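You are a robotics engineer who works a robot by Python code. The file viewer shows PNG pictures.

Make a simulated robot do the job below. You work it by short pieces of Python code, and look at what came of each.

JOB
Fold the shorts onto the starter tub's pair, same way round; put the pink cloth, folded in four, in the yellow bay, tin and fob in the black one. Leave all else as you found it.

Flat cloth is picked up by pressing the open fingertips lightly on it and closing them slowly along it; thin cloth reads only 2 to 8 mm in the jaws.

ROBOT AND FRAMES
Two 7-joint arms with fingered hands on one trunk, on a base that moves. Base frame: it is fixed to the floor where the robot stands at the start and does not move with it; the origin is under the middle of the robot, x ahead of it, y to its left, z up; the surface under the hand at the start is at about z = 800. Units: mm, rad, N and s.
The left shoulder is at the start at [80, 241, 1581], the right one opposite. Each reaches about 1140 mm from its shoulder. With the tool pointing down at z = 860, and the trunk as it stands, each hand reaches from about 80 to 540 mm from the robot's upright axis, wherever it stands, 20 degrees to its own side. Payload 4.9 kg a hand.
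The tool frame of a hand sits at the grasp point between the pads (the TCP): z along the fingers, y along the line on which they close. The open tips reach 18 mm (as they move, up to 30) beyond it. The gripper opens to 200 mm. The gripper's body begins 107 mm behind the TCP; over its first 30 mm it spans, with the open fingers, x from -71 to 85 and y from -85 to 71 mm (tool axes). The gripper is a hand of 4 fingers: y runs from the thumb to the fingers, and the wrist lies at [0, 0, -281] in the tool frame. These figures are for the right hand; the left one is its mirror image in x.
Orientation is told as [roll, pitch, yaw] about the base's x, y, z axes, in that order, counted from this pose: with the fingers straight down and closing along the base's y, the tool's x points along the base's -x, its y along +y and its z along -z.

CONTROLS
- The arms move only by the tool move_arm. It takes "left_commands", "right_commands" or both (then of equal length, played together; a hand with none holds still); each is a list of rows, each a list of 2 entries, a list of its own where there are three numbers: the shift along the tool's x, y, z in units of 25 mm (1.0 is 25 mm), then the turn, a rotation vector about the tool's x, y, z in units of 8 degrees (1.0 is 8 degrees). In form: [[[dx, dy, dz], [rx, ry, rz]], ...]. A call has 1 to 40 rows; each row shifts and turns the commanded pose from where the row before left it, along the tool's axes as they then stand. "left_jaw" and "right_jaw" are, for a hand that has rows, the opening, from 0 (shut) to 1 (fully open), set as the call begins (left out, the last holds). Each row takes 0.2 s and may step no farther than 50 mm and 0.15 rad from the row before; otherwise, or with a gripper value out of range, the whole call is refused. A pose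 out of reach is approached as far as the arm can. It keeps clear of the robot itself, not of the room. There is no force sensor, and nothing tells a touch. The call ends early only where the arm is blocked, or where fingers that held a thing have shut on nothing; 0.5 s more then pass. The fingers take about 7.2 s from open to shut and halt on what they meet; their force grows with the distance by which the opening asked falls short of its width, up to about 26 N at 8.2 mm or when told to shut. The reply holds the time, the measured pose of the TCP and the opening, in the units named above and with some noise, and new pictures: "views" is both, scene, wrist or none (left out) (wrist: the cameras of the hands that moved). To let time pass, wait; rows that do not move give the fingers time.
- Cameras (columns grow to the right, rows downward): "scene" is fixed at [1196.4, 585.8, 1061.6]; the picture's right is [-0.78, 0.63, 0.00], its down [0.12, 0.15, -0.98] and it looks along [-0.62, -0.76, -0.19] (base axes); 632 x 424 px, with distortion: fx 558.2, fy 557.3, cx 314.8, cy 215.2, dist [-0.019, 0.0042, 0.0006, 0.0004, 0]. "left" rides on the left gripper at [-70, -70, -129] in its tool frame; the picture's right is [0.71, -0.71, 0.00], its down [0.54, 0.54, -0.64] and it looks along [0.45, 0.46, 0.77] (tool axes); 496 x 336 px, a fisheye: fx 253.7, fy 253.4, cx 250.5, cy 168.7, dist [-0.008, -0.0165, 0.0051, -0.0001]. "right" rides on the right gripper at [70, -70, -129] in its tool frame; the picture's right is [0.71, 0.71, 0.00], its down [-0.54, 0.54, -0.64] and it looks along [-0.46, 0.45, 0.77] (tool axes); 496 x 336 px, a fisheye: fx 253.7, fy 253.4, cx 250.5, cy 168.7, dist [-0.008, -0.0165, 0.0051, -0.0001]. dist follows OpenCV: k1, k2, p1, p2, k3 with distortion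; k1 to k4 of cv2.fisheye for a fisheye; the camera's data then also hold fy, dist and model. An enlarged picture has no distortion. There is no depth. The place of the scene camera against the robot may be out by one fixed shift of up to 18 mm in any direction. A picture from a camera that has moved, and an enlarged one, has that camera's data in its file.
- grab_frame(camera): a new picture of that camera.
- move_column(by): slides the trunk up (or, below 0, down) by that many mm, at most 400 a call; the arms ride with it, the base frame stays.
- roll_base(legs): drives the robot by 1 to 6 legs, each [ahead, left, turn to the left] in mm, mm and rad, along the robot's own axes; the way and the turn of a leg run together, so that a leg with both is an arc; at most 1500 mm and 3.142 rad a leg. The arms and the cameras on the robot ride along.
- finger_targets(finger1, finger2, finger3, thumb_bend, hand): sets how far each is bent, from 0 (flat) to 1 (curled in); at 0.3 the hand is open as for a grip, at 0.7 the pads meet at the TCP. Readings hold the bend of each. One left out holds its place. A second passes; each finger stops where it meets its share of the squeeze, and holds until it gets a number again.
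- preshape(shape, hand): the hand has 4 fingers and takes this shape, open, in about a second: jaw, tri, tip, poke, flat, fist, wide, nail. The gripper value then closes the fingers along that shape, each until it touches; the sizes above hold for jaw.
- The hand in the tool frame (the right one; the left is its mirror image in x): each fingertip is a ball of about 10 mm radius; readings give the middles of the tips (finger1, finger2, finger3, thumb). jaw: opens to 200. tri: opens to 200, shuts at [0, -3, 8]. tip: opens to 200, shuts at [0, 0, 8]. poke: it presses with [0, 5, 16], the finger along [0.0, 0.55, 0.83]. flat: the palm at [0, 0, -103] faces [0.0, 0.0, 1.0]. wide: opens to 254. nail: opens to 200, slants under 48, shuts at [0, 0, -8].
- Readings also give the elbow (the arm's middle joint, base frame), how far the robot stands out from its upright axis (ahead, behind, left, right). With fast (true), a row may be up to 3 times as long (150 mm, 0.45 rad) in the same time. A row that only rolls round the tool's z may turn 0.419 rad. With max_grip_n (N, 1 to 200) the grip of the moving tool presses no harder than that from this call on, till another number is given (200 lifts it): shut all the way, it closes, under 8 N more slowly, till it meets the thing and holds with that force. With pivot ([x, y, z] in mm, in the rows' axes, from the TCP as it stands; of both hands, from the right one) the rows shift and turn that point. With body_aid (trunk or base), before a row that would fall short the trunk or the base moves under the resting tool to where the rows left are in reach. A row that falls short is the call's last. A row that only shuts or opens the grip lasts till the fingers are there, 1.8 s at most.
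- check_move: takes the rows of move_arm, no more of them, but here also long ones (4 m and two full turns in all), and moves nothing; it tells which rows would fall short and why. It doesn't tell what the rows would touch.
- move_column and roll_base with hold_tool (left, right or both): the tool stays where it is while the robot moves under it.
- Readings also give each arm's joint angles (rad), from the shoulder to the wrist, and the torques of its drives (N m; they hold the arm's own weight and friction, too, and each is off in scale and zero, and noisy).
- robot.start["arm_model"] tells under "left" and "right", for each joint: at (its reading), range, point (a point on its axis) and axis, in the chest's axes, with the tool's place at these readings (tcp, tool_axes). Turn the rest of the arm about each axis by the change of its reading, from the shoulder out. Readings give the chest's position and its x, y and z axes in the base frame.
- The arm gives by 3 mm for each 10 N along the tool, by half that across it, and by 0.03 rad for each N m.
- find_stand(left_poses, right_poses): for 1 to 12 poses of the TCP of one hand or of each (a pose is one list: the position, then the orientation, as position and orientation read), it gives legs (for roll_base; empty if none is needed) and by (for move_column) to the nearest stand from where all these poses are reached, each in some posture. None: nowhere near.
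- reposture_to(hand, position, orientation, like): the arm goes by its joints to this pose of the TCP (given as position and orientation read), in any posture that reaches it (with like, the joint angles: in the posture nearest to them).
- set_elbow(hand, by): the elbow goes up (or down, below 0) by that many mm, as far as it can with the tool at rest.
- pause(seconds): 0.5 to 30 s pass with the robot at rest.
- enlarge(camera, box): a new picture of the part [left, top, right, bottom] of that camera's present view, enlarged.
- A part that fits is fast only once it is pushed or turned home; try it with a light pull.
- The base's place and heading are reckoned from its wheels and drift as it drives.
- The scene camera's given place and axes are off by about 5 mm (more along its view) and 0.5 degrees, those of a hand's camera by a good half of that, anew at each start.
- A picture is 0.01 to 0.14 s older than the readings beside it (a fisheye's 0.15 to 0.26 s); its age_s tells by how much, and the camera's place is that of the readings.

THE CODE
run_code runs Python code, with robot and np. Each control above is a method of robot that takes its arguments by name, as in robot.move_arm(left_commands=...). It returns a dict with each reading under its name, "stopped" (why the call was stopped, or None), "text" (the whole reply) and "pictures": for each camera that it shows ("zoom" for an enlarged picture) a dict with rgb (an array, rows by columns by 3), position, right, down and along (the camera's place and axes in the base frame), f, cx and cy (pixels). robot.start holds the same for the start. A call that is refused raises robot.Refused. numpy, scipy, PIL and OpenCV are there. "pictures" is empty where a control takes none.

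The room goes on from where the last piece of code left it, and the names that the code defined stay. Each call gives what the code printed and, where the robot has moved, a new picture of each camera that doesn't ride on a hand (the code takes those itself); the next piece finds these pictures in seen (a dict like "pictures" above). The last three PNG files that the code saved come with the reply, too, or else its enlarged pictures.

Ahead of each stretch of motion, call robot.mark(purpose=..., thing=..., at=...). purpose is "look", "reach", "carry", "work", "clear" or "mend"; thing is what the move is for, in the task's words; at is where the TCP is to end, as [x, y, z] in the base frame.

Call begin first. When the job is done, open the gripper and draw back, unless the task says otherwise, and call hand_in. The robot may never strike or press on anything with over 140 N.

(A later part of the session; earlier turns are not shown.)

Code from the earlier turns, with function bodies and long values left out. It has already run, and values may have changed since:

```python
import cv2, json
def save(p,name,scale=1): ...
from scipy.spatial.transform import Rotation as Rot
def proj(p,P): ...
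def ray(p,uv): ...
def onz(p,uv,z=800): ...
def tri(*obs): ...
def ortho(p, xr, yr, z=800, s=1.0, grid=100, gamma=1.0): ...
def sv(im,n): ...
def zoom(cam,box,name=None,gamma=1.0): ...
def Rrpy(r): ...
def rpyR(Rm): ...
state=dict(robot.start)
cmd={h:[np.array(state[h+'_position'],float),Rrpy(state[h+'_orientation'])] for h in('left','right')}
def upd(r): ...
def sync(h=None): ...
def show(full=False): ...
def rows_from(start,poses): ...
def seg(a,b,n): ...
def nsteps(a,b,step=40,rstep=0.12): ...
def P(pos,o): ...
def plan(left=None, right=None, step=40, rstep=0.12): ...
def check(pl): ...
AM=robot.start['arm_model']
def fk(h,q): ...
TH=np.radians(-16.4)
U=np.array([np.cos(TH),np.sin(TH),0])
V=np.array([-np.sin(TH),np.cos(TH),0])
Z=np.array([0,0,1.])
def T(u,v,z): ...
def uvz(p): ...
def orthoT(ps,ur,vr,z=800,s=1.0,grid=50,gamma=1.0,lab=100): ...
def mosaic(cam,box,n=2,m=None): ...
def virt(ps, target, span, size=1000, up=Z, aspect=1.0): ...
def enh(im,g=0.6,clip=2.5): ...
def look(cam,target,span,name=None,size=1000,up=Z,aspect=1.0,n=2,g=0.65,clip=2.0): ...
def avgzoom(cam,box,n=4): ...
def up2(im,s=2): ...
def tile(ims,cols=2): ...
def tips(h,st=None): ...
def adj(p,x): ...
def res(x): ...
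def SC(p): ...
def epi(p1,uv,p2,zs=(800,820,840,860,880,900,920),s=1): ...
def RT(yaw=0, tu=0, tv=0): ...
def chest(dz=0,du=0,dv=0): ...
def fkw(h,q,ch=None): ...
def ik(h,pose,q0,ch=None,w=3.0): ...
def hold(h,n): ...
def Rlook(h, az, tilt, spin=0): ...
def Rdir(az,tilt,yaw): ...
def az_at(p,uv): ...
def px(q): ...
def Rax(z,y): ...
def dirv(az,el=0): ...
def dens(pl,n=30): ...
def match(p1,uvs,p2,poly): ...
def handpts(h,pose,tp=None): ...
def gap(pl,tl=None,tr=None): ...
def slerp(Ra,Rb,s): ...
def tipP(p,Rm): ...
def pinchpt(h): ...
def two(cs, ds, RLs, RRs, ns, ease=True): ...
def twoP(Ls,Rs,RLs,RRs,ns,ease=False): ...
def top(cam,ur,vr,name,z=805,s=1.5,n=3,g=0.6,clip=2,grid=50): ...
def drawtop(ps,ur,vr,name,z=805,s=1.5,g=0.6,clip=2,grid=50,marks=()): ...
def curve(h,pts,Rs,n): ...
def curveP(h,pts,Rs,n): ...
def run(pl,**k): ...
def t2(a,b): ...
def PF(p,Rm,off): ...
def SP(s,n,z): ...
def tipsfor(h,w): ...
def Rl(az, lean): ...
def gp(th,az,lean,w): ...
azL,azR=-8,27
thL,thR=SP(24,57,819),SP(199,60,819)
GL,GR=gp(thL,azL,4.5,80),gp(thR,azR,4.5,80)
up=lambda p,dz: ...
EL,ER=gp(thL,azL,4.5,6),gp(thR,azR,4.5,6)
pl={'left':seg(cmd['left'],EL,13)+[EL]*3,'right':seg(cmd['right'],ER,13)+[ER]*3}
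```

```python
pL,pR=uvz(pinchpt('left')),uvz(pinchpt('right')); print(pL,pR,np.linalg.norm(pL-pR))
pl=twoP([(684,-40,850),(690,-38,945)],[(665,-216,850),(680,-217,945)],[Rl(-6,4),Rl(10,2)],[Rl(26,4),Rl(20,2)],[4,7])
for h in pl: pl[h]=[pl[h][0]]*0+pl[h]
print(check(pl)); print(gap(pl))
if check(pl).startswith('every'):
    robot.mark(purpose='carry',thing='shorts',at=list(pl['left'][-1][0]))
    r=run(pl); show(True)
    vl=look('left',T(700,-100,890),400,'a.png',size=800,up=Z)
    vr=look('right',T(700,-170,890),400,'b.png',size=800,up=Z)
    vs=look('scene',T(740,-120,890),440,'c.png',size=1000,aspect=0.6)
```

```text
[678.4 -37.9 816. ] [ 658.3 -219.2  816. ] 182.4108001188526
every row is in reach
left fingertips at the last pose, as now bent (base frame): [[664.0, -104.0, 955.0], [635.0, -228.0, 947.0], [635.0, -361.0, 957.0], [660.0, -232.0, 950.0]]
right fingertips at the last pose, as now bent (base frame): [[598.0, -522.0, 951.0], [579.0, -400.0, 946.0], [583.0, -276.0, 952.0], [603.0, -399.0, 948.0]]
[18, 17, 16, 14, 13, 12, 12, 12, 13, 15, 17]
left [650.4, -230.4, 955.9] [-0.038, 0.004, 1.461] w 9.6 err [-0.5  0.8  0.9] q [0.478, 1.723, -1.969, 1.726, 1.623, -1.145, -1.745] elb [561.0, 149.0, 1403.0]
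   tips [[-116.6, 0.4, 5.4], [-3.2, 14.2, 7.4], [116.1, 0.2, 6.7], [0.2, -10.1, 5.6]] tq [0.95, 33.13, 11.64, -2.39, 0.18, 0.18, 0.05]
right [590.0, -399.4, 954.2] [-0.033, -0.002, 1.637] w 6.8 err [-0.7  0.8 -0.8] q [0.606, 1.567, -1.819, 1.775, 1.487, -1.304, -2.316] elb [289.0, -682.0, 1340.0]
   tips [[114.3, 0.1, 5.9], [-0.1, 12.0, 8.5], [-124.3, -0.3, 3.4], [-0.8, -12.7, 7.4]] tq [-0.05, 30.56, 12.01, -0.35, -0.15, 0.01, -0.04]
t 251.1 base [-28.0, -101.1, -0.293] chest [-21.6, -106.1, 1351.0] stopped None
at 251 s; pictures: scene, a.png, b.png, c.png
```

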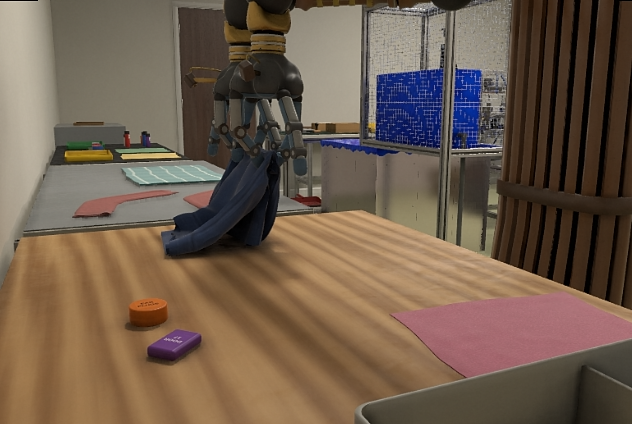

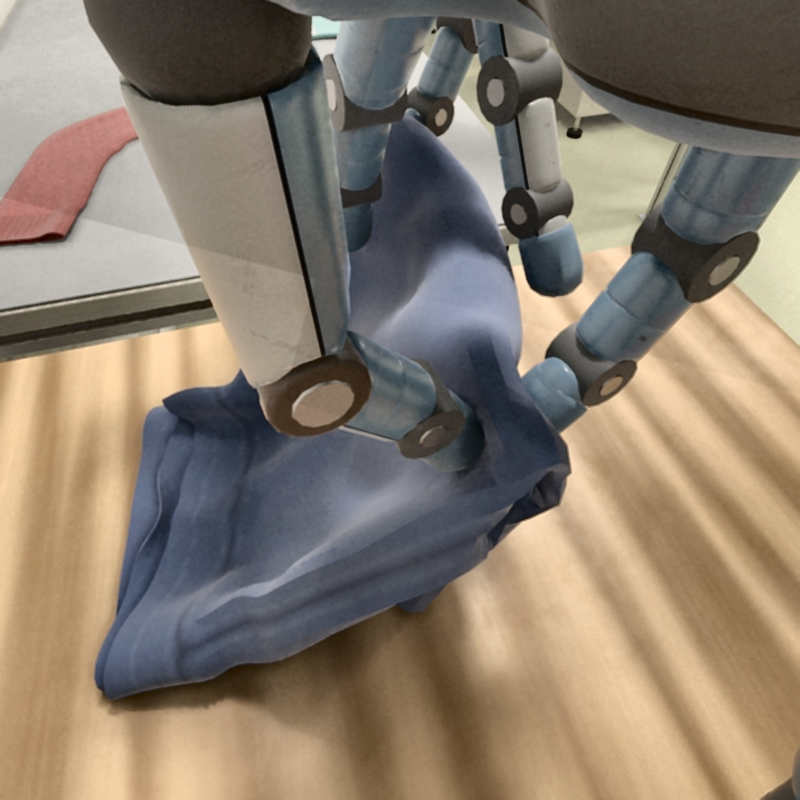

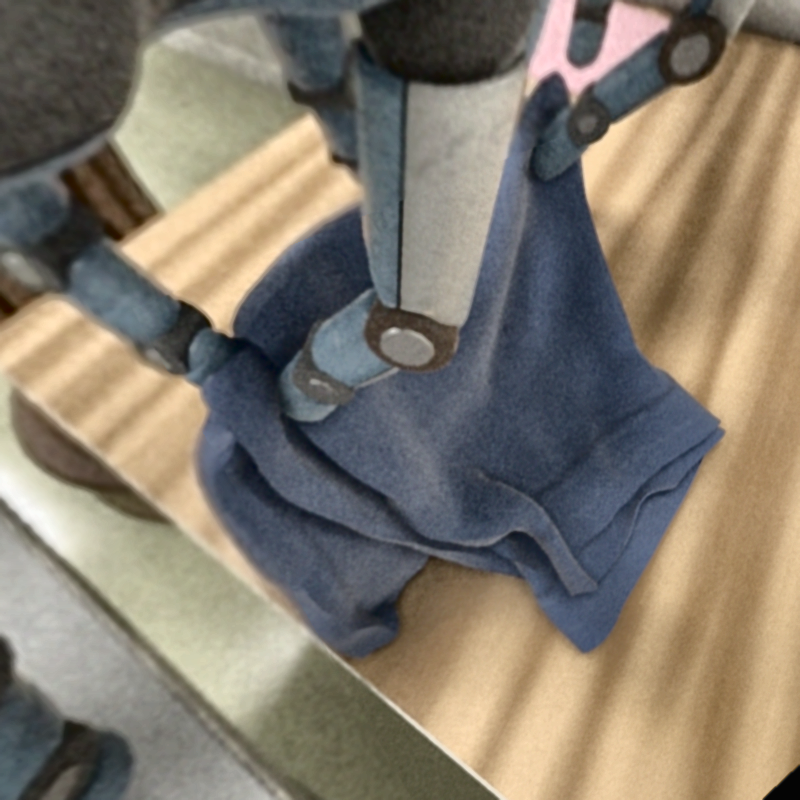

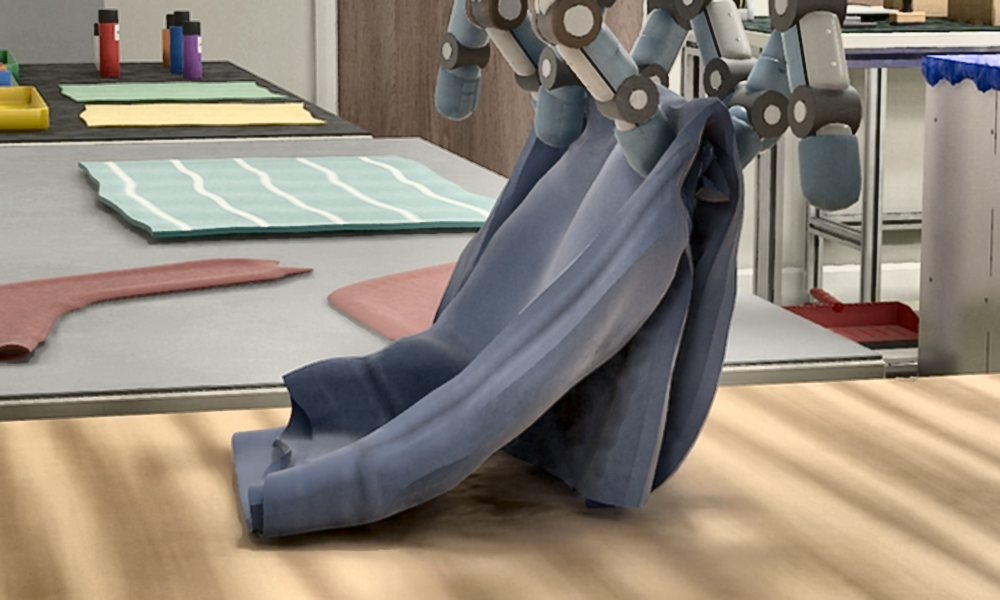

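```python
robot.mark(purpose='carry',thing='shorts',at=list(cmd['left'][0]+Z*220))
r=robot.move_column(by=220); upd(r); sync(); show(True)
print(state['stands out'], state['trunk travel left (down, up)'], state['chest axes'])
print(AM['left']['range'])
p=robot.grab_frame(camera='right')['pictures']['right']; sv(cv2.resize(enh(p['rgb']),None,fx=2,fy=2,interpolation=cv2.INTER_CUBIC),'a.png')
vs=look('scene',T(690,-120,1030),440,'c.png',size=800,aspect=0.9)
```

```text
left [651.2, -230.8, 1174.9] [-0.038, 0.003, 1.459] w 9.6 err [0. 0. 0.] q [0.476, 1.728, -1.976, 1.73, 1.627, -1.138, -1.744] elb [561.0, 148.0, 1624.0]
   tips [[-116.6, 0.4, 5.4], [-3.2, 14.2, 7.4], [116.1, 0.2, 6.7], [0.2, -10.1, 5.6]] tq [1.64, 33.06, 12.33, -2.12, 0.42, 0.12, 0.01]
right [591.2, -400.0, 1174.0] [-0.033, -0.002, 1.637] w 6.8 err [0. 0. 0.] q [0.606, 1.573, -1.82, 1.777, 1.492, -1.3, -2.314] elb [289.0, -682.0, 1561.0]
   tips [[114.3, 0.1, 5.9], [-0.1, 12.0, 8.5], [-124.3, -0.3, 3.4], [-0.8, -12.7, 7.4]] tq [0.15, 30.22, 12.9, 0.32, -0.11, -0.25, 0.1]
t 254.4 base [-28.0, -101.1, -0.293] chest [-19.9, -106.8, 1570.2] stopped None
[790.0, 300.0, 500.0, 540.0] [-589.0, 251.0] [[0.9576, -0.288, -0.0061], [0.288, 0.9576, 0.0003], [0.0058, -0.002, 1.0]]
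[[-1.8675, 1.8675], [-1.15192, 2.16421], [-2.56563, 2.56563], [0.03491, 2.56563], [-2.86234, 2.86234], [-2.00713, 2.00713], [-3.00197, 3.00197]]
at 256 s; pictures: scene, a.png, c.png
```

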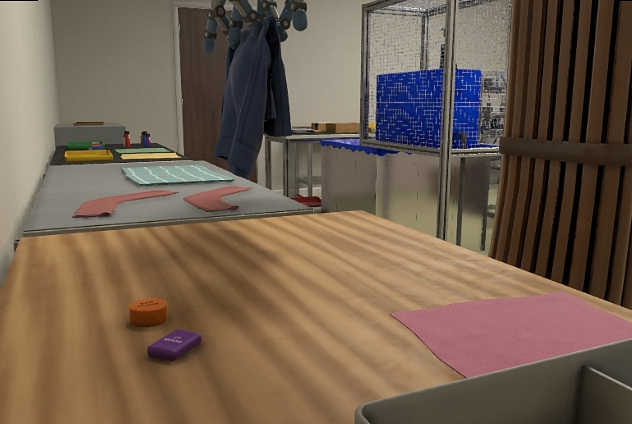

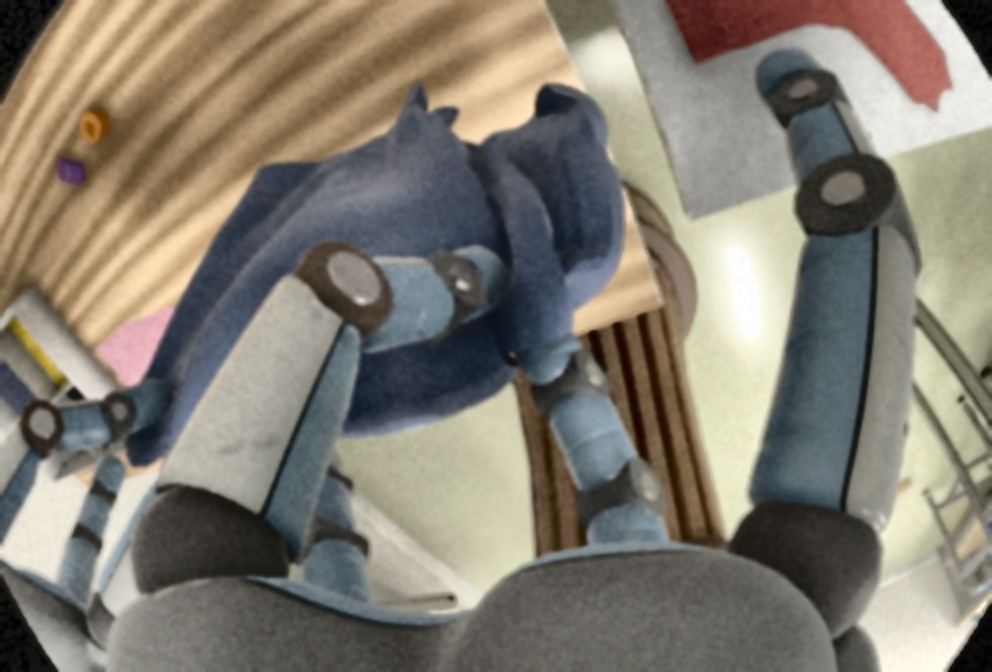

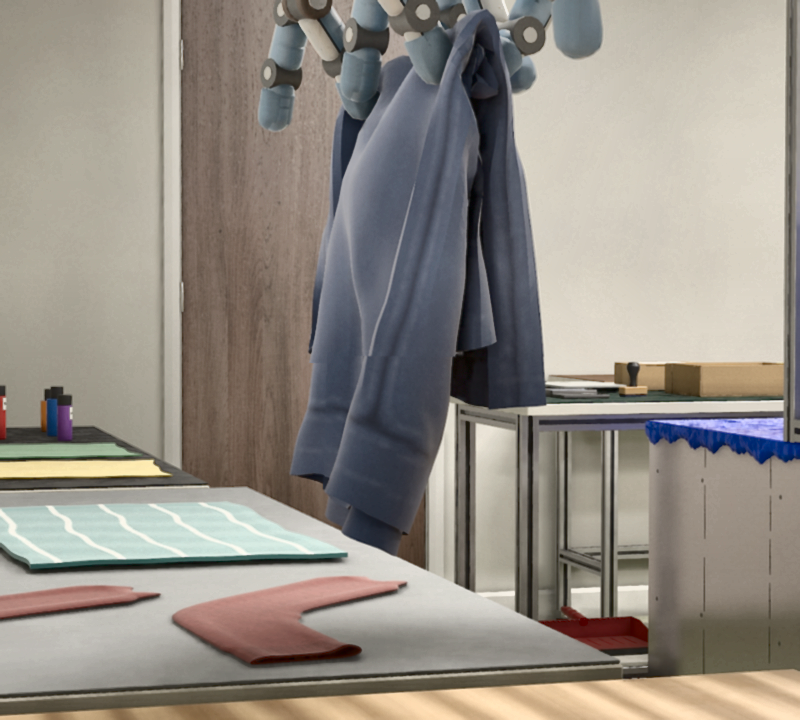

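```python
s=SC(vs)
def onv(p,uv_,v):
    d=ray(p,np.array([uv_],float))[0]; o=p['position']; t=(v-o@V)/(d@V); return np.round(uvz(o+d*t))
print(onv(s,(408,532),-45),onv(s,(295,472),-130),onv(s,(375,558),-200),onv(s,(545,405),-40))
vw=look('right',T(-200,1250,0),2200,'a.png',size=1000,aspect=0.7)
vw2=look('right',T(600,1150,850),900,'b.png',size=1000,aspect=0.7)
```

```text
[712. -45. 932.] [ 751. -130.  956.] [ 687. -200.  898.] [640. -40. 996.]
at 256 s; pictures: a.png, b.png
```

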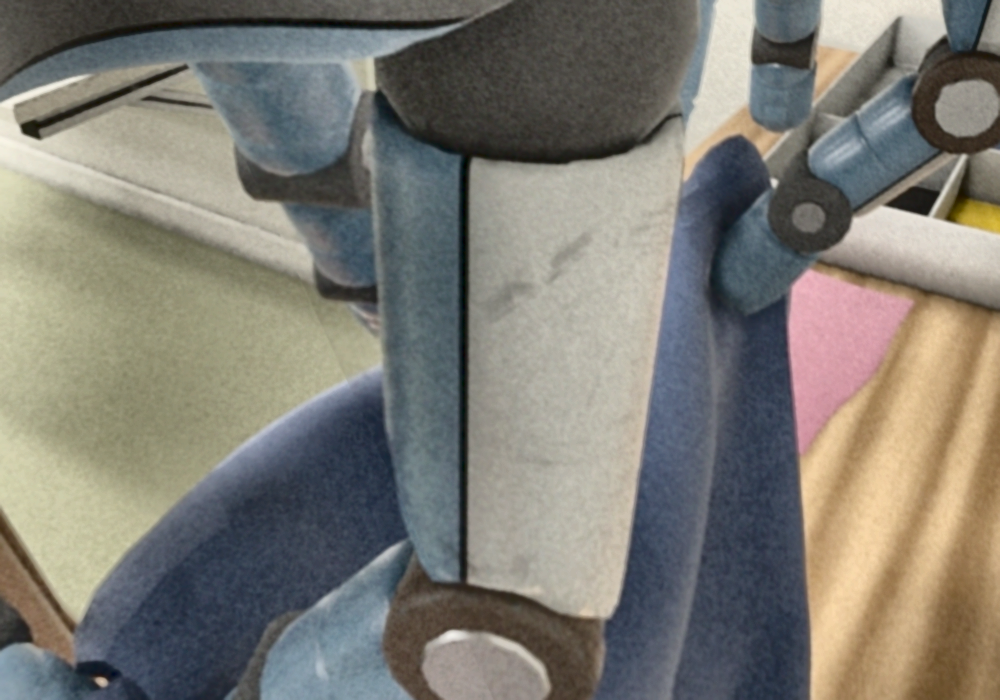

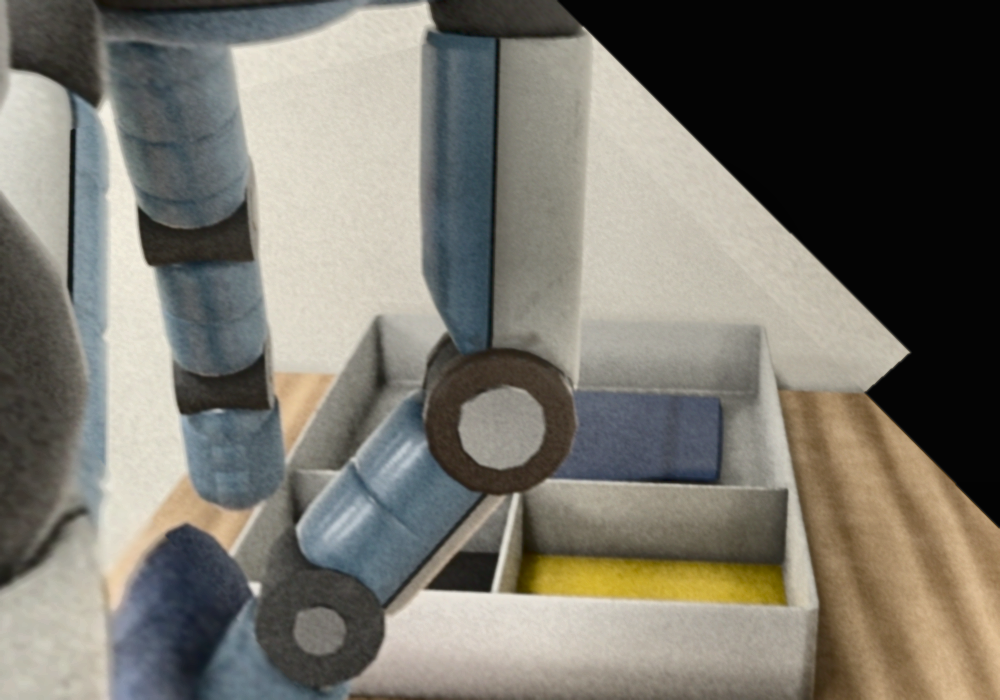

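```python
for uv_ in((0,162),(150,228),(325,305)): print('foot',np.round(uvz(onz(vw,uv_,0))))
for uv_ in((378,315),(763,326),(817,608),(788,489)): print('rim',np.round(uvz(onz(vw2,uv_,881))))
for uv_ in((300,373),(820,391)): print('table end',np.round(uvz(onz(vw2,uv_,801))))
for uv_ in((720,398),(720,480)): print('starter',np.round(uvz(onz(vw2,uv_,817))))
vx=look('right',T(-900,1270,100),700,'a.png',size=700,aspect=0.7)
def chestAt(bu,bv,hd,z):
    a=np.radians(hd)+TH if abs(TH)<1 else np.radians(hd+TH)
    Rc=Rot.from_euler('z',a).as_matrix(); return T(bu,bv,z)+Rc@np.array([8.,0,0]),Rc
print(np.round(uvz(np.r_[state['robot x, y, heading'][:2],0])),TH)
path=[((790,1135,1165),(790,955,1165)),((790,1135,1070),(790,955,1070)),((680,1135,960),(680,955,960)),((560,1135,895),(560,955,895))]
for bu,bv,hd,cz in((0,640,25,1570),(0,600,30,1570),(0,600,40,1570),(0,560,35,1500),(0,560,45,1500),(0,600,35,1500),(0,650,35,1500),(0,700,40,1500)):
    ch=chestAt(bu,bv,hd,cz); out=[]
    ql,qr=state['left_joint angles'],state['right_joint angles']
    for a_,b_ in path:
        ql,el,eL=ik('left',tipP(T(*a_),Rl(12,4)),ql,ch); qr,er,eR=ik('right',tipP(T(*b_),Rl(20,4)),qr,ch)
        out.append((el,er,int(eL[1]),float(ql[3]),float(qr[3]),float(ql[6])))
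    print(bu,bv,hd,cz,out)
```

```text
foot [-1954.  1250.     0.]
foot [-1272.  1214.     0.]
foot [-642. 1180.    0.]
rim [ 490. 1144.  881.]
rim [ 833. 1149.  881.]
rim [844. 601. 881.]
rim [836. 776. 881.]
table end [ 401. 1208.  801.]
table end [ 891. 1212.  801.]
starter [ 798. 1136.  817.]
starter [796. 944. 817.]
[   2. -105.    0.] -0.28623399732707
0 640 25 1570 [(0.2, 0.1, 1106, 0.65, 1.08, -2.89), (3.9, 0.0, 1075, 0.48, 0.96, -2.95), (0.0, 0.0, 1178, 0.99, 1.18, -2.68), (0.0, 0.0, 1239, 1.33, 1.35, -2.49)]
0 600 30 1570 [(18.9, 0.1, 1058, 0.53, 1.06, -2.95), (30.3, 0.0, 1045, 0.48, 0.94, -2.95), (0.0, 0.0, 1110, 0.76, 1.14, -2.87), (0.0, 0.0, 1187, 1.19, 1.31, -2.64)]
0 600 40 1570 [(49.3, 0.0, 1028, 0.46, 1.27, -2.95), (61.1, 0.0, 1017, 0.42, 1.17, -2.95), (16.9, 0.0, 1056, 0.55, 1.33, -2.95), (0.0, 0.0, 1144, 0.98, 1.46, -2.76)]
0 560 35 1500 [(42.9, 0.1, 1029, 0.54, 1.07, -2.95), (48.9, 0.0, 1021, 0.51, 1.0, -2.95), (3.8, 0.0, 1073, 0.7, 1.24, -2.95), (0.0, 0.0, 1159, 1.17, 1.41, -2.73)]
0 560 45 1500 [(73.5, 0.0, 999, 0.48, 1.27, -2.95), (79.8, 0.0, 991, 0.45, 1.22, -2.95), (30.9, 0.0, 1034, 0.6, 1.41, -2.95), (0.0, 0.0, 1111, 0.95, 1.56, -2.86)]
0 600 35 1500 [(29.8, 0.0, 1048, 0.51, 1.2, -2.95), (36.2, 0.0, 1040, 0.48, 1.15, -2.95), (0.0, 0.0, 1113, 0.79, 1.36, -2.86), (0.0, 0.0, 1195, 1.25, 1.53, -2.64)]
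0 650 35 1500 [(15.3, 0.0, 1066, 0.45, 1.35, -2.95), (22.1, 0.0, 1059, 0.42, 1.29, -2.95), (0.1, 0.0, 1162, 0.9, 1.49, -2.74), (0.0, 0.0, 1238, 1.33, 1.66, -2.52)]
0 700 40 1500 [(19.3, 0.0, 1068, 0.35, 1.54, -2.95), (26.4, 0.0, 1062, 0.33, 1.5, -2.95), (0.1, 0.0, 1173, 0.85, 1.68, -2.71), (0.0, 0.0, 1258, 1.3, 1.83, -2.47)]
at 256 s; pictures: a.png
```

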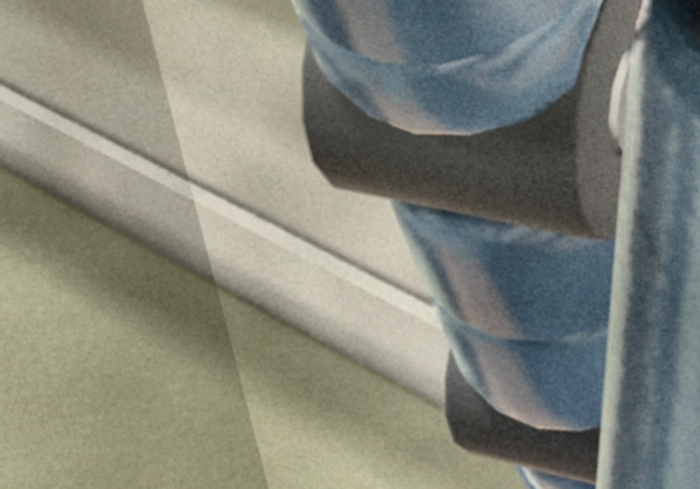

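```python
for uv_ in((0,160),(220,288),(445,408)): print('foot',np.round(uvz(onz(vx,uv_,0))))
print(np.round(uvz(vx['position'])))
_,_,pts=fkw('left',state['left_joint angles']); print(np.round([uvz(p) for p in pts]))
path=[((740,1125,1200),(740,945,1200)),((765,1125,1080),(765,945,1080)),((665,1125,965),(665,945,965)),((560,1125,895),(560,945,895))]
res=[]
for bu in (0,50):
 for bv in (560,620,680):
  for hd in (10,20,30):
   for cz in (1570,1650,1730):
    ch=chestAt(bu,bv,hd,cz); out=[]
    ql,qr=state['left_joint angles'],state['right_joint angles']
    for (a_,b_),ln in zip(path,(5,6,5,4)):
        ql,el,eL=ik('left',tipP(T(*a_),Rl(20,ln)),ql,ch); qr,er,eR=ik('right',tipP(T(*b_),Rl(20,ln)),qr,ch)
        out.append((max(el,er),eL[1],min(ql[3],qr[3]),ql[6]))
    o=np.array(out)
    if o[:,0].max()<1: res.append((int(o[:,1].max()),bu,bv,hd,cz,round(o[:,2].min(),2),round(o[:,3].min(),2),o[:,1].astype(int).tolist()))
for x in sorted(res)[:20]: print(x)
```

```text
foot [-1464.  1240.     0.]
foot [-1059.  1231.     0.]
foot [-728. 1237.    0.]
[ 764. -260. 1306.]
[[  85.  135. 1680.]
 [  85.  135. 1570.]
 [ 203.  195. 1591.]
 [ 499.  302. 1623.]
 [ 581.  203. 1573.]
 [ 672.  -37. 1458.]
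 [ 675.  -36. 1388.]]
(1142, 50, 560, 20, 1730, np.float64(0.33), np.float64(-2.78), [1142, 1069, 1096, 1127])
(1143, 50, 560, 30, 1650, np.float64(0.6), np.float64(-2.84), [1119, 1048, 1102, 1143])
(1144, 0, 560, 20, 1650, np.float64(0.38), np.float64(-2.86), [1117, 1043, 1101, 1144])
(1151, 0, 620, 20, 1730, np.float64(0.38), np.float64(-2.88), [1151, 1037, 1097, 1144])
(1154, 50, 620, 30, 1730, np.float64(0.45), np.float64(-2.84), [1154, 1049, 1100, 1145])
(1172, 50, 560, 20, 1650, np.float64(0.77), np.float64(-2.66), [1156, 1112, 1143, 1172])
(1178, 50, 560, 30, 1570, np.float64(0.81), np.float64(-2.74), [1128, 1087, 1139, 1178])
(1179, 0, 560, 20, 1570, np.float64(0.69), np.float64(-2.75), [1127, 1084, 1139, 1179])
(1193, 50, 620, 20, 1730, np.float64(0.81), np.float64(-2.59), [1193, 1129, 1152, 1180])
(1195, 50, 620, 30, 1650, np.float64(0.78), np.float64(-2.66), [1172, 1114, 1158, 1195])
(1196, 0, 620, 20, 1650, np.float64(0.76), np.float64(-2.67), [1170, 1111, 1157, 1196])
(1199, 0, 680, 20, 1730, np.float64(0.6), np.float64(-2.66), [1199, 1112, 1153, 1193])
(1200, 0, 620, 30, 1570, np.float64(0.57), np.float64(-2.79), [1134, 1071, 1150, 1200])
(1202, 50, 560, 20, 1570, np.float64(0.94), np.float64(-2.6), [1163, 1135, 1172, 1202])
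(1202, 50, 680, 30, 1730, np.float64(0.65), np.float64(-2.64), [1202, 1118, 1156, 1194])
(1209, 0, 680, 30, 1650, np.float64(0.46), np.float64(-2.76), [1172, 1079, 1158, 1209])
(1214, 50, 560, 10, 1570, np.float64(0.61), np.float64(-2.52), [1180, 1161, 1190, 1214])
(1215, 50, 620, 10, 1730, np.float64(0.42), np.float64(-2.46), [1215, 1167, 1182, 1200])
(1216, 0, 620, 10, 1650, np.float64(0.31), np.float64(-2.52), [1198, 1157, 1187, 1216])
(1222, 50, 620, 20, 1650, np.float64(1.04), np.float64(-2.5), [1206, 1165, 1194, 1222])
at 256 s; pictures: none, as the robot has not moved
```

```python
def twist(dx,dy,th):
    if abs(th)<1e-6: return [float(dx),float(dy),0.0]
    a,b=np.sin(th)/th,(1-np.cos(th))/th; x=np.linalg.solve([[a,-b],[b,a]],[dx,dy]); return [float(x[0]),float(x[1]),float(th)]
robot.mark(purpose='carry',thing='shorts',at=list(T(643,870,1255)))
r=robot.move_column(by=80); upd(r)
r=robot.roll_base(legs=[[8,420,0],twist(14,235,np.radians(22.4))]); upd(r); sync(); show(True)
b=state['robot x, y, heading']; print(np.round(uvz(np.r_[b[:2],0])),np.degrees(b[2]-TH), state['stands out'])
print(np.round(uvz(pinchpt('left'))),np.round(uvz(pinchpt('right'))),np.round(uvz(state['left_elbow'])))
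for h,n_ in(('left','a.png'),('right','b.png')):
    p=robot.grab_frame(camera=h)['pictures'][h]; sv(cv2.resize(enh(p['rgb']),None,fx=2,fy=2,interpolation=cv2.INTER_CUBIC),n_)
```

```text
left [854.9, 659.5, 1255.0] [-0.037, 0.005, 1.85] w 9.4 err [0. 0. 0.] q [0.478, 1.728, -1.974, 1.731, 1.627, -1.14, -1.742] elb [627.0, 973.0, 1704.0]
   tips [[-116.6, 0.4, 5.4], [-5.4, 13.9, 7.3], [116.1, 0.2, 6.7], [0.2, -10.1, 5.6]] tq [0.58, 34.41, 12.34, -2.3, 0.22, 0.31, 0.01]
right [863.8, 480.3, 1254.1] [-0.031, 0.0, 2.026] w 6.8 err [0. 0. 0.] q [0.604, 1.573, -1.82, 1.778, 1.491, -1.302, -2.313] elb [692.0, 102.0, 1641.0]
   tips [[114.3, 0.1, 5.9], [-1.3, 12.4, 7.5], [-124.3, -0.3, 3.4], [0.4, -10.4, 7.6]] tq [1.14, 30.75, 12.66, 0.57, -0.39, -0.29, 0.09]
t 261.9 base [179.3, 516.9, 0.097] chest [188.1, 519.5, 1650.1] stopped None
[ 26. 546.   0.] 21.95769061276898 [790.0, 300.0, 500.0, 540.0]
[ 634.  874. 1245.] [ 693.  705. 1244.] [ 327. 1110. 1704.]
at 263 s; pictures: scene, a.png, b.png
```

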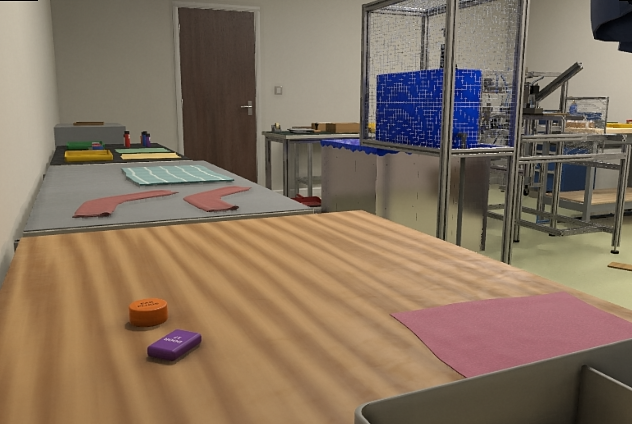

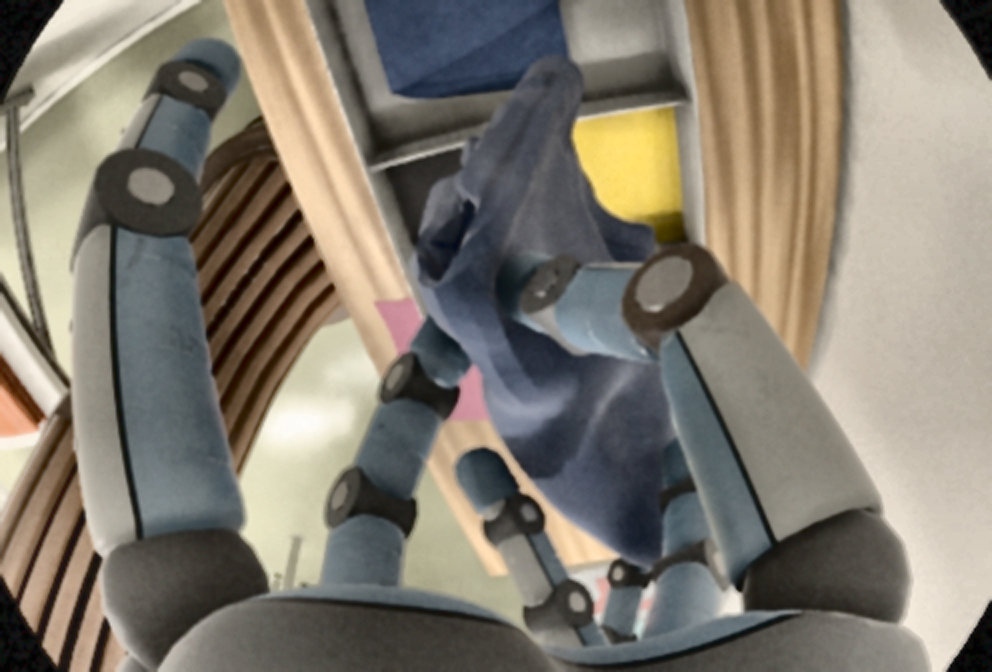

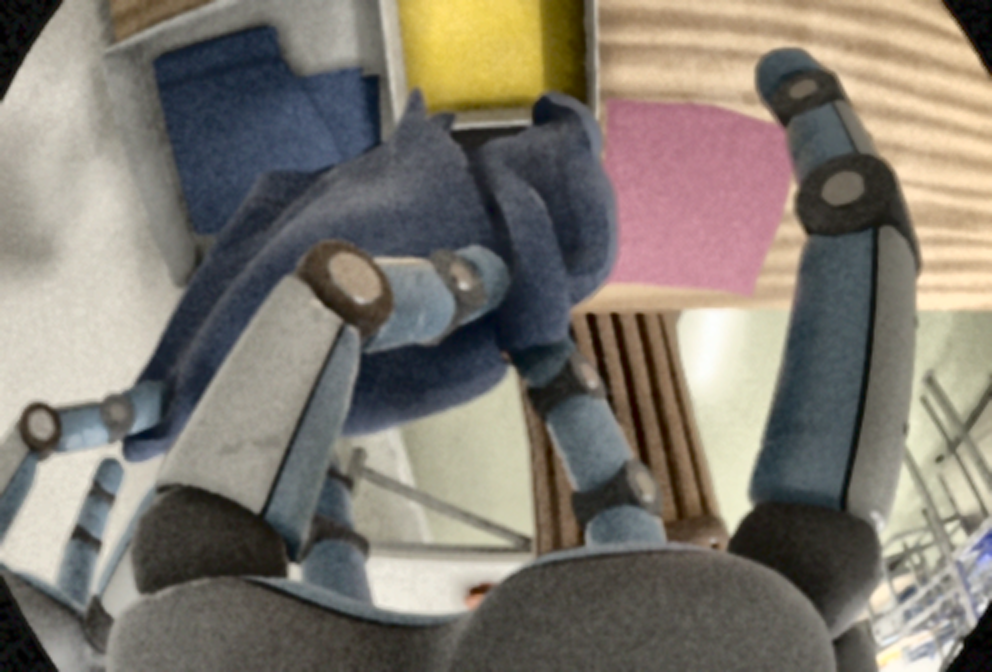

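```python
psL=top('left',(420,920),(560,1300),None,z=817,n=3); psR=top('right',(420,920),(560,1300),None,z=817,n=3)
drawtop(psL,(420,920),(560,1300),'a.png',817,1.5); drawtop(psR,(420,920),(560,1300),'b.png',817,1.5)
vwl=look('left',T(0,1240,0),1200,'c.png',size=800,up=U,aspect=1.0)
print(np.round(uvz(psL[0]['position'])),np.round(uvz(psR[0]['position'])))
```

```text
[ 652.  965. 1387.] [ 788.  693. 1385.]
at 264 s; pictures: a.png, b.png, c.png
```

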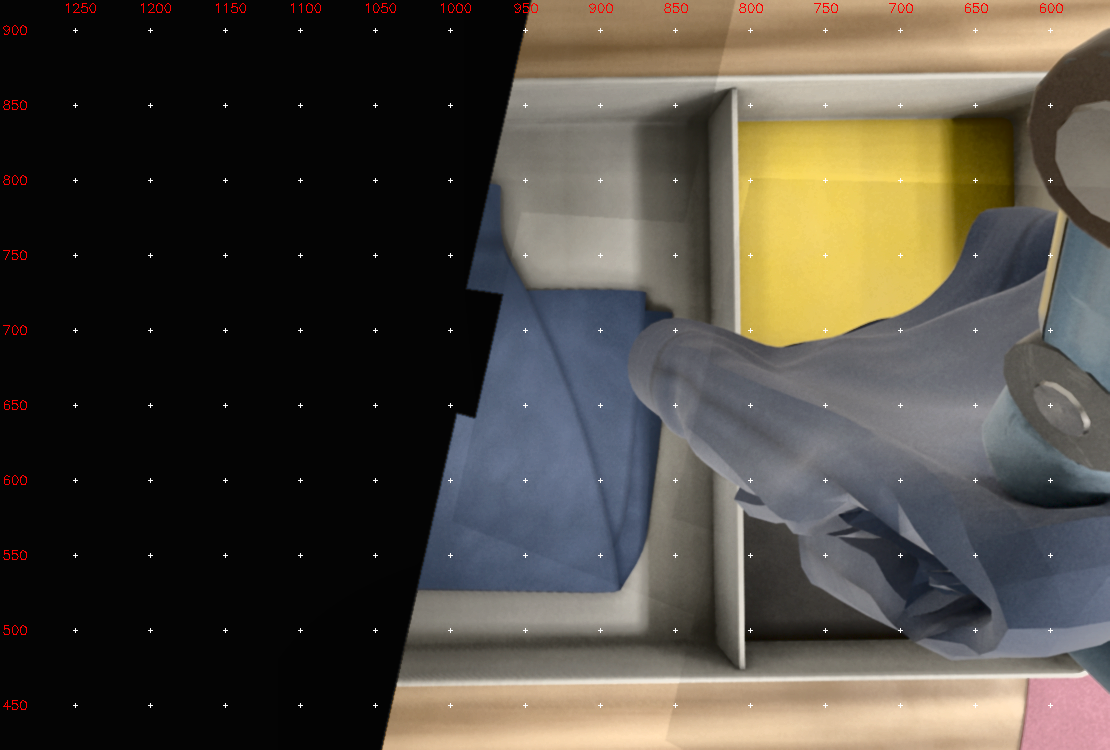

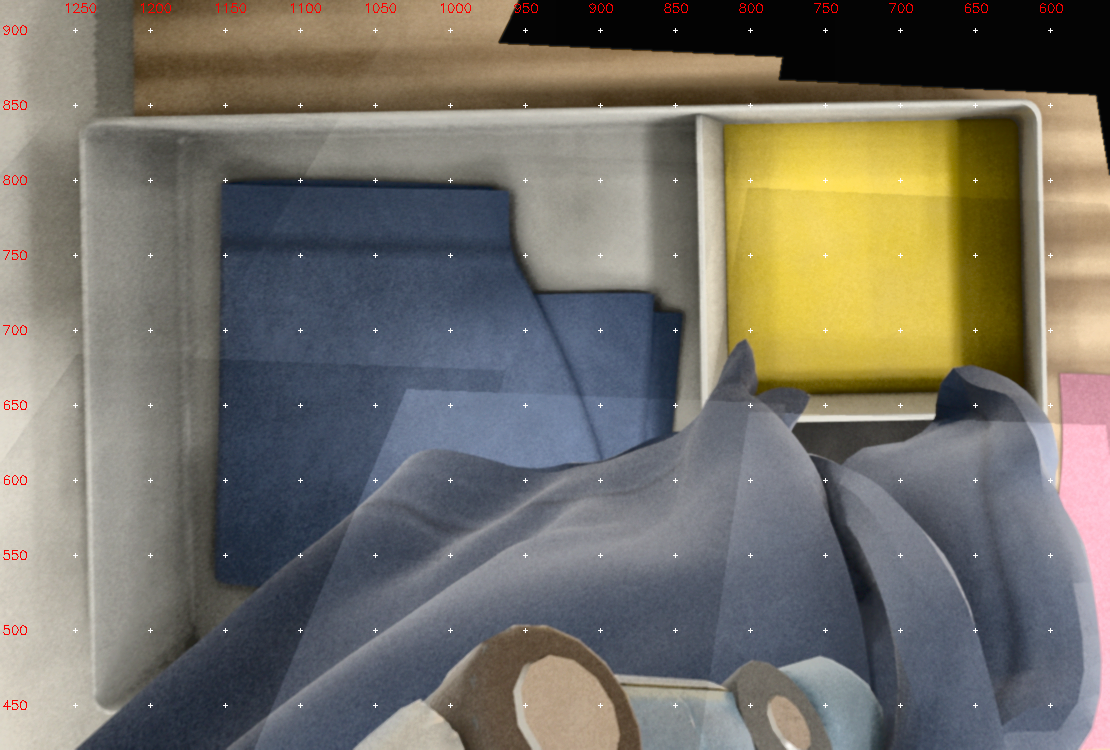

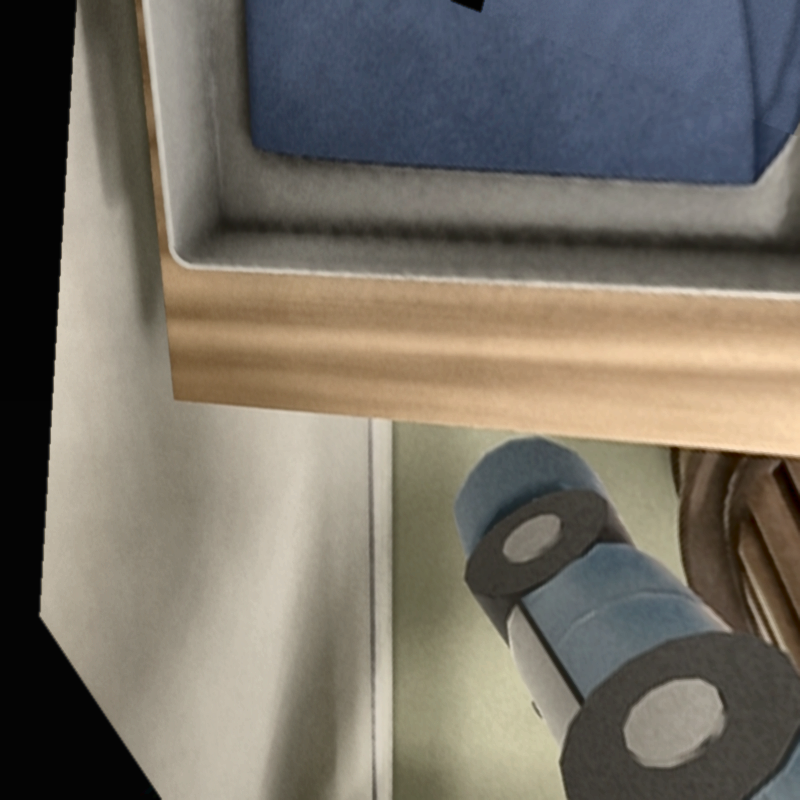

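```python
def ray2(ps,u,v,z): o=ps[0]['position']; d=T(u,v,z)-o; return o,d/np.linalg.norm(d)
def cross(r1,r2):
    A=sum(np.eye(3)-np.outer(d,d) for o,d in(r1,r2)); b=sum((np.eye(3)-np.outer(d,d))@o for o,d in(r1,r2)); x=np.linalg.solve(A,b)
    return np.round(uvz(x)),round(float(np.linalg.norm(np.cross(x-r1[0],r1[1]))),1)
px=lambda x,y:(920-y/1.5,1300-x/1.5)
print('divider top far',cross(ray2(psL,*px(735,90),817),ray2(psR,*px(698,116),817)))
print('hem corner',cross(ray2(psL,*px(645,292),817),ray2(psR,*px(653,292),817)))
print('seam x',cross(ray2(psL,*px(526,289),817),ray2(psR,*px(537,292),817)))
o=vwl['position']; d=ray(vwl,np.array([[176,262.]]))[0]
print('near-left rim',cross((o,d),ray2(psR,*px(97,705),817)))
for uv_ in((392,430),(392,790)): print('foot',np.round(uvz(onz(vwl,uv_,0))))
for uv_ in((371,430),(372,790)): print('skirt top',np.round(uvz(onz(vwl,uv_,80))))
print('table corner',np.round(uvz(onz(vwl,(175,400),801))))
print('starter near-left',np.round(uvz(onz(vwl,(255,150),815))),np.round(uvz(onz(vwl,(754,183),815))))
```

```text
divider top far (array([840., 823., 868.]), 2.0)
hem corner (array([725., 868., 808.]), 1.2)
seam x (array([726., 948., 806.]), 2.6)
near-left rim (array([ 475., 1199.,  856.]), 1.9)
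foot [ -51. 1252.    0.]
foot [-782. 1255.    0.]
skirt top [ -14. 1267.   80.]
skirt top [-706. 1273.   80.]
table corner [ 363. 1234.  801.]
starter near-left [ 533. 1163.  815.] [526. 888. 815.]
at 264 s; pictures: none, as the robot has not moved
```

```python
def RA(az,tu): return RT(az+90,tu,0)
W=[(715,1040,1235,28,6),(765,1118,1150,22,14),(758,1120,1090,22,17),(738,1120,1040,22,18),(712,1120,990,22,18),(655,1120,935,22,16),(585,1120,887,22,13)]
ql,qr=state['left_joint angles'],state['right_joint angles']
for u,v,z,az,tu in W:
    PL,PR=tipP(T(u+2,v,z),RA(az,tu)),tipP(T(u-2,v-180,z),RA(az,tu))
    ql,el,eL=ik('left',PL,ql); qr,er,eR=ik('right',PR,qr)
    hp=np.array([np.r_[uvz(x[:3]),x[3]] for x in handpts('left',PL)])
    print(u,z,el,er,np.round(eL),ql,qr[3],gap({'left':[PL],'right':[PR]}),'vmax',int((hp[:,1]+hp[:,3]).max()))
pl=twoP([(712,1030,1240),(767,1118,1150)],[(727,850,1240),(763,938,1150)],[RA(27,6),RA(22,14)],[RA(30,6),RA(22,14)],[7,6])
print(check(pl),gap(pl))
```

```text
715 1235 0.0 0.0 [ 311. 1137. 1672.] [ 0.53  1.66 -2.    1.33  1.73 -1.09 -2.28] 1.39 [36] vmax 1162
765 1150 0.0 0.0 [ 318. 1128. 1601.] [ 0.51  1.51 -2.04  1.05  1.71 -0.89 -2.6 ] 0.98 [36] vmax 1239
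758 1090 0.0 0.0 [ 310. 1128. 1565.] [ 0.52  1.43 -2.08  1.04  1.65 -0.77 -2.59] 0.93 [36] vmax 1241
738 1040 0.0 0.0 [ 299. 1129. 1537.] [ 0.54  1.37 -2.12  1.04  1.6  -0.69 -2.57] 0.89 [35] vmax 1241
712 990 0.0 0.0 [ 288. 1128. 1509.] [ 0.56  1.31 -2.16  1.03  1.55 -0.63 -2.55] 0.84 [35] vmax 1241
655 935 0.0 0.0 [ 263. 1137. 1485.] [ 0.62  1.25 -2.22  1.08  1.47 -0.58 -2.5 ] 0.82 [36] vmax 1241
585 887 0.0 0.0 [ 232. 1149. 1466.] [ 0.69  1.21 -2.29  1.14  1.38 -0.56 -2.44] 0.81 [36] vmax 1241
every row is in reach
left fingertips at the last pose, as now bent (base frame): [[1040.0, 969.0, 1144.0], [1036.0, 857.0, 1150.0], [1060.0, 739.0, 1165.0], [1059.0, 855.0, 1157.0]]
right fingertips at the last pose, as now bent (base frame): [[1005.0, 569.0, 1165.0], [984.0, 684.0, 1150.0], [984.0, 806.0, 1146.0], [1006.0, 684.0, 1156.0]] [28, 31, 33, 36, 36, 36, 36, 36, 36, 36, 36, 36, 36]
at 264 s; pictures: scene
```

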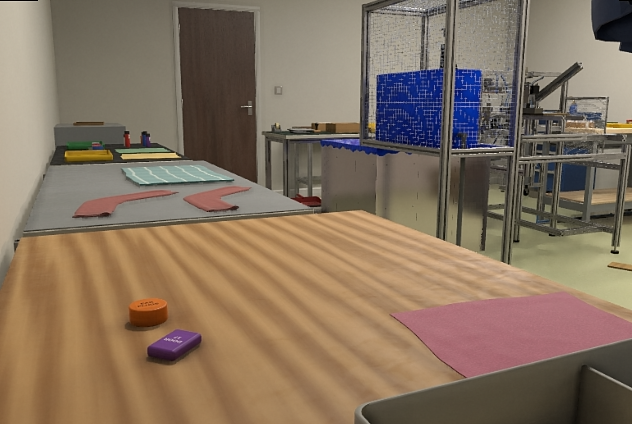

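```python
pl=twoP([(712,1030,1240),(767,1119,1150)],[(727,849,1240),(763,935,1150)],[RA(27,6),RA(21,14)],[RA(29,6),RA(19,14)],[8,8],True)
robot.mark(purpose='carry',thing='shorts',at=list(pl['left'][-1][0]))
r=run(pl); show(True); print(np.round(uvz(state['left_elbow'])),state['stands out'])
vl=look('left',T(740,1050,920),520,'a.png',size=900,up=U)
vr=look('right',T(740,1000,920),520,'b.png',size=900,up=U)
```

```text
left [1048.4, 855.7, 1160.2] [-0.223, 0.087, 1.641] w 9.4 err [-1.  -1.9  0.5] q [0.55, 1.477, -1.963, 1.091, 1.623, -0.937, -2.595] elb [611.0, 999.0, 1592.0]
   tips [[-116.6, 0.4, 5.4], [-4.0, 13.1, 7.1], [116.1, 0.2, 6.7], [-0.7, -10.3, 6.3]] tq [0.29, 40.87, 11.1, -2.67, 0.13, 1.09, -0.07]
right [992.9, 679.8, 1159.9] [-0.227, 0.075, 1.611] w 6.8 err [-0.7 -2.4  0.2] q [0.017, 1.415, -1.855, 1.031, 1.325, -1.213, -1.97] elb [716.0, 358.0, 1569.0]
   tips [[114.3, 0.1, 5.9], [0.0, 12.4, 7.8], [-124.3, -0.3, 3.4], [0.2, -11.7, 7.3]] tq [0.55, 39.34, 10.59, -1.11, -1.05, -0.06, 0.04]
t 267.7 base [179.2, 516.4, 0.097] chest [188.3, 518.6, 1649.5] stopped None
[ 304. 1131. 1592.] [960.0, 300.0, 530.0, 320.0]
at 269 s; pictures: scene, a.png, b.png
```

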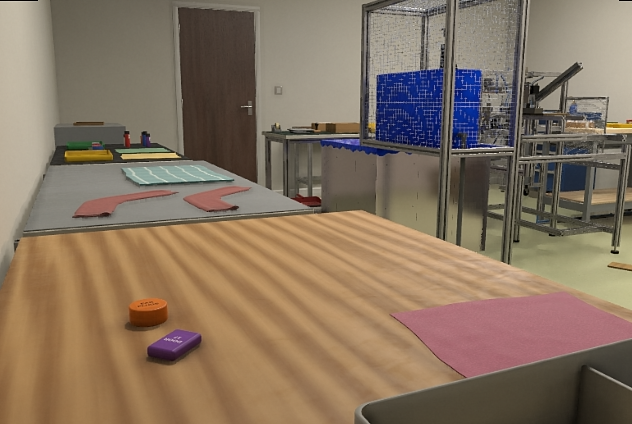

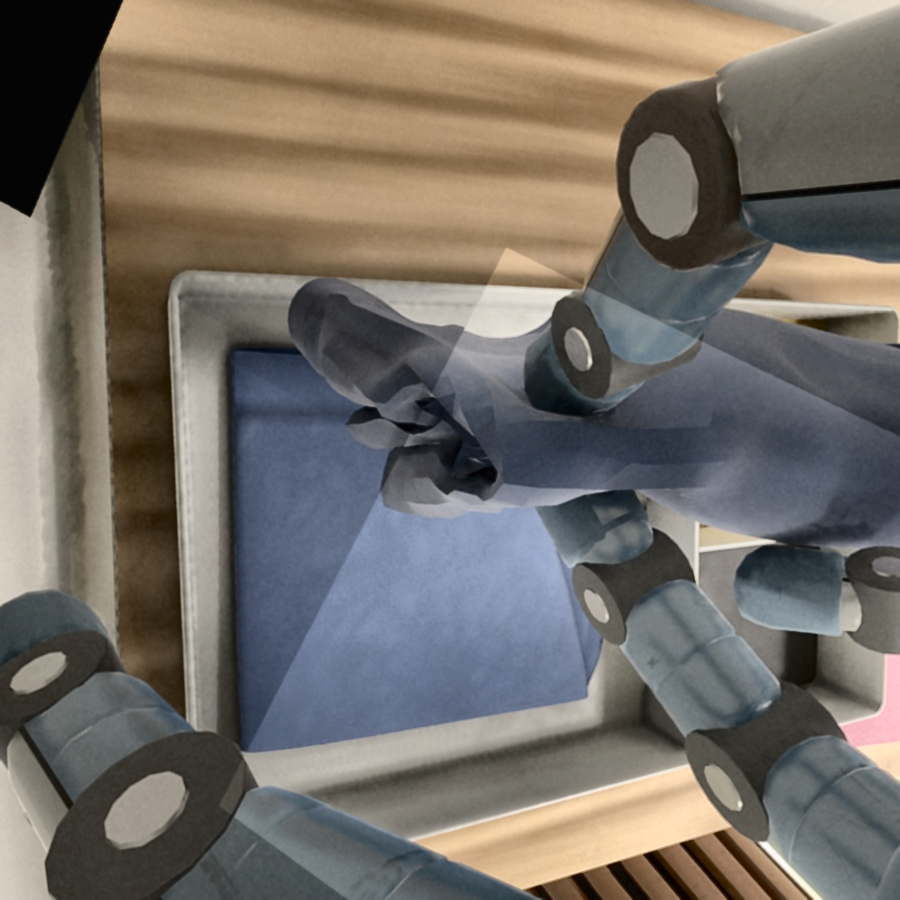

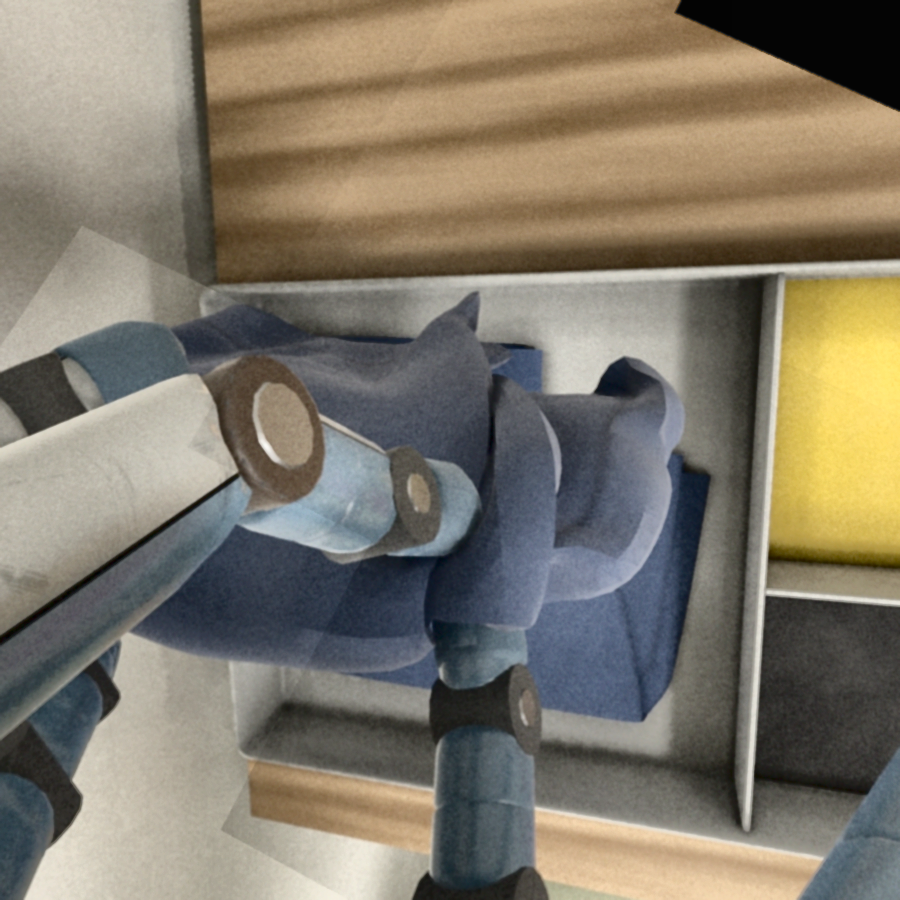

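```python
def laypl(W,ns):
    return twoP([(u+2,1122,z) for u,z,az,tu in W],[(u-2,938,z) for u,z,az,tu in W],[RA(az+1,tu) for u,z,az,tu in W],[RA(az-1,tu) for u,z,az,tu in W],ns)
pl=laypl([(750,1090,20,17),(732,1040,20,18),(712,1000,20,18)],[3,3,3])
print(check(pl))
robot.mark(purpose='carry',thing='shorts',at=list(pl['left'][-1][0]))
r=run(pl); show(); print(np.round(uvz(state['left_elbow'])))
vl=look('left',T(730,1070,880),440,'a.png',size=900,up=U)
vr=look('right',T(730,980,880),440,'b.png',size=900,up=U)
```

```text
every row is in reach
left fingertips at the last pose, as now bent (base frame): [[992.0, 988.0, 992.0], [987.0, 876.0, 1000.0], [1007.0, 758.0, 1017.0], [1010.0, 874.0, 1008.0]]
right fingertips at the last pose, as now bent (base frame): [[948.0, 584.0, 1016.0], [933.0, 698.0, 999.0], [939.0, 822.0, 995.0], [956.0, 699.0, 1007.0]]
left [998.6, 873.6, 1009.8] [-0.293, 0.108, 1.634] w 9.4 err [-0.2 -2.   0.3] q [0.609, 1.293, -2.084, 1.087, 1.45, -0.684, -2.539] elb [581.0, 1011.0, 1508.0]
right [942.4, 699.1, 1009.5] [-0.298, 0.103, 1.604] w 6.8 err [-0.6 -1.1 -0. ] q [-0.099, 1.225, -1.955, 0.913, 1.143, -1.059, -1.815] elb [681.0, 402.0, 1484.0]
t 271.0 base [179.2, 516.4, 0.097] chest [187.3, 519.0, 1649.8] stopped None
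[ 272. 1134. 1508.]
at 272 s; pictures: scene, a.png, b.png
```

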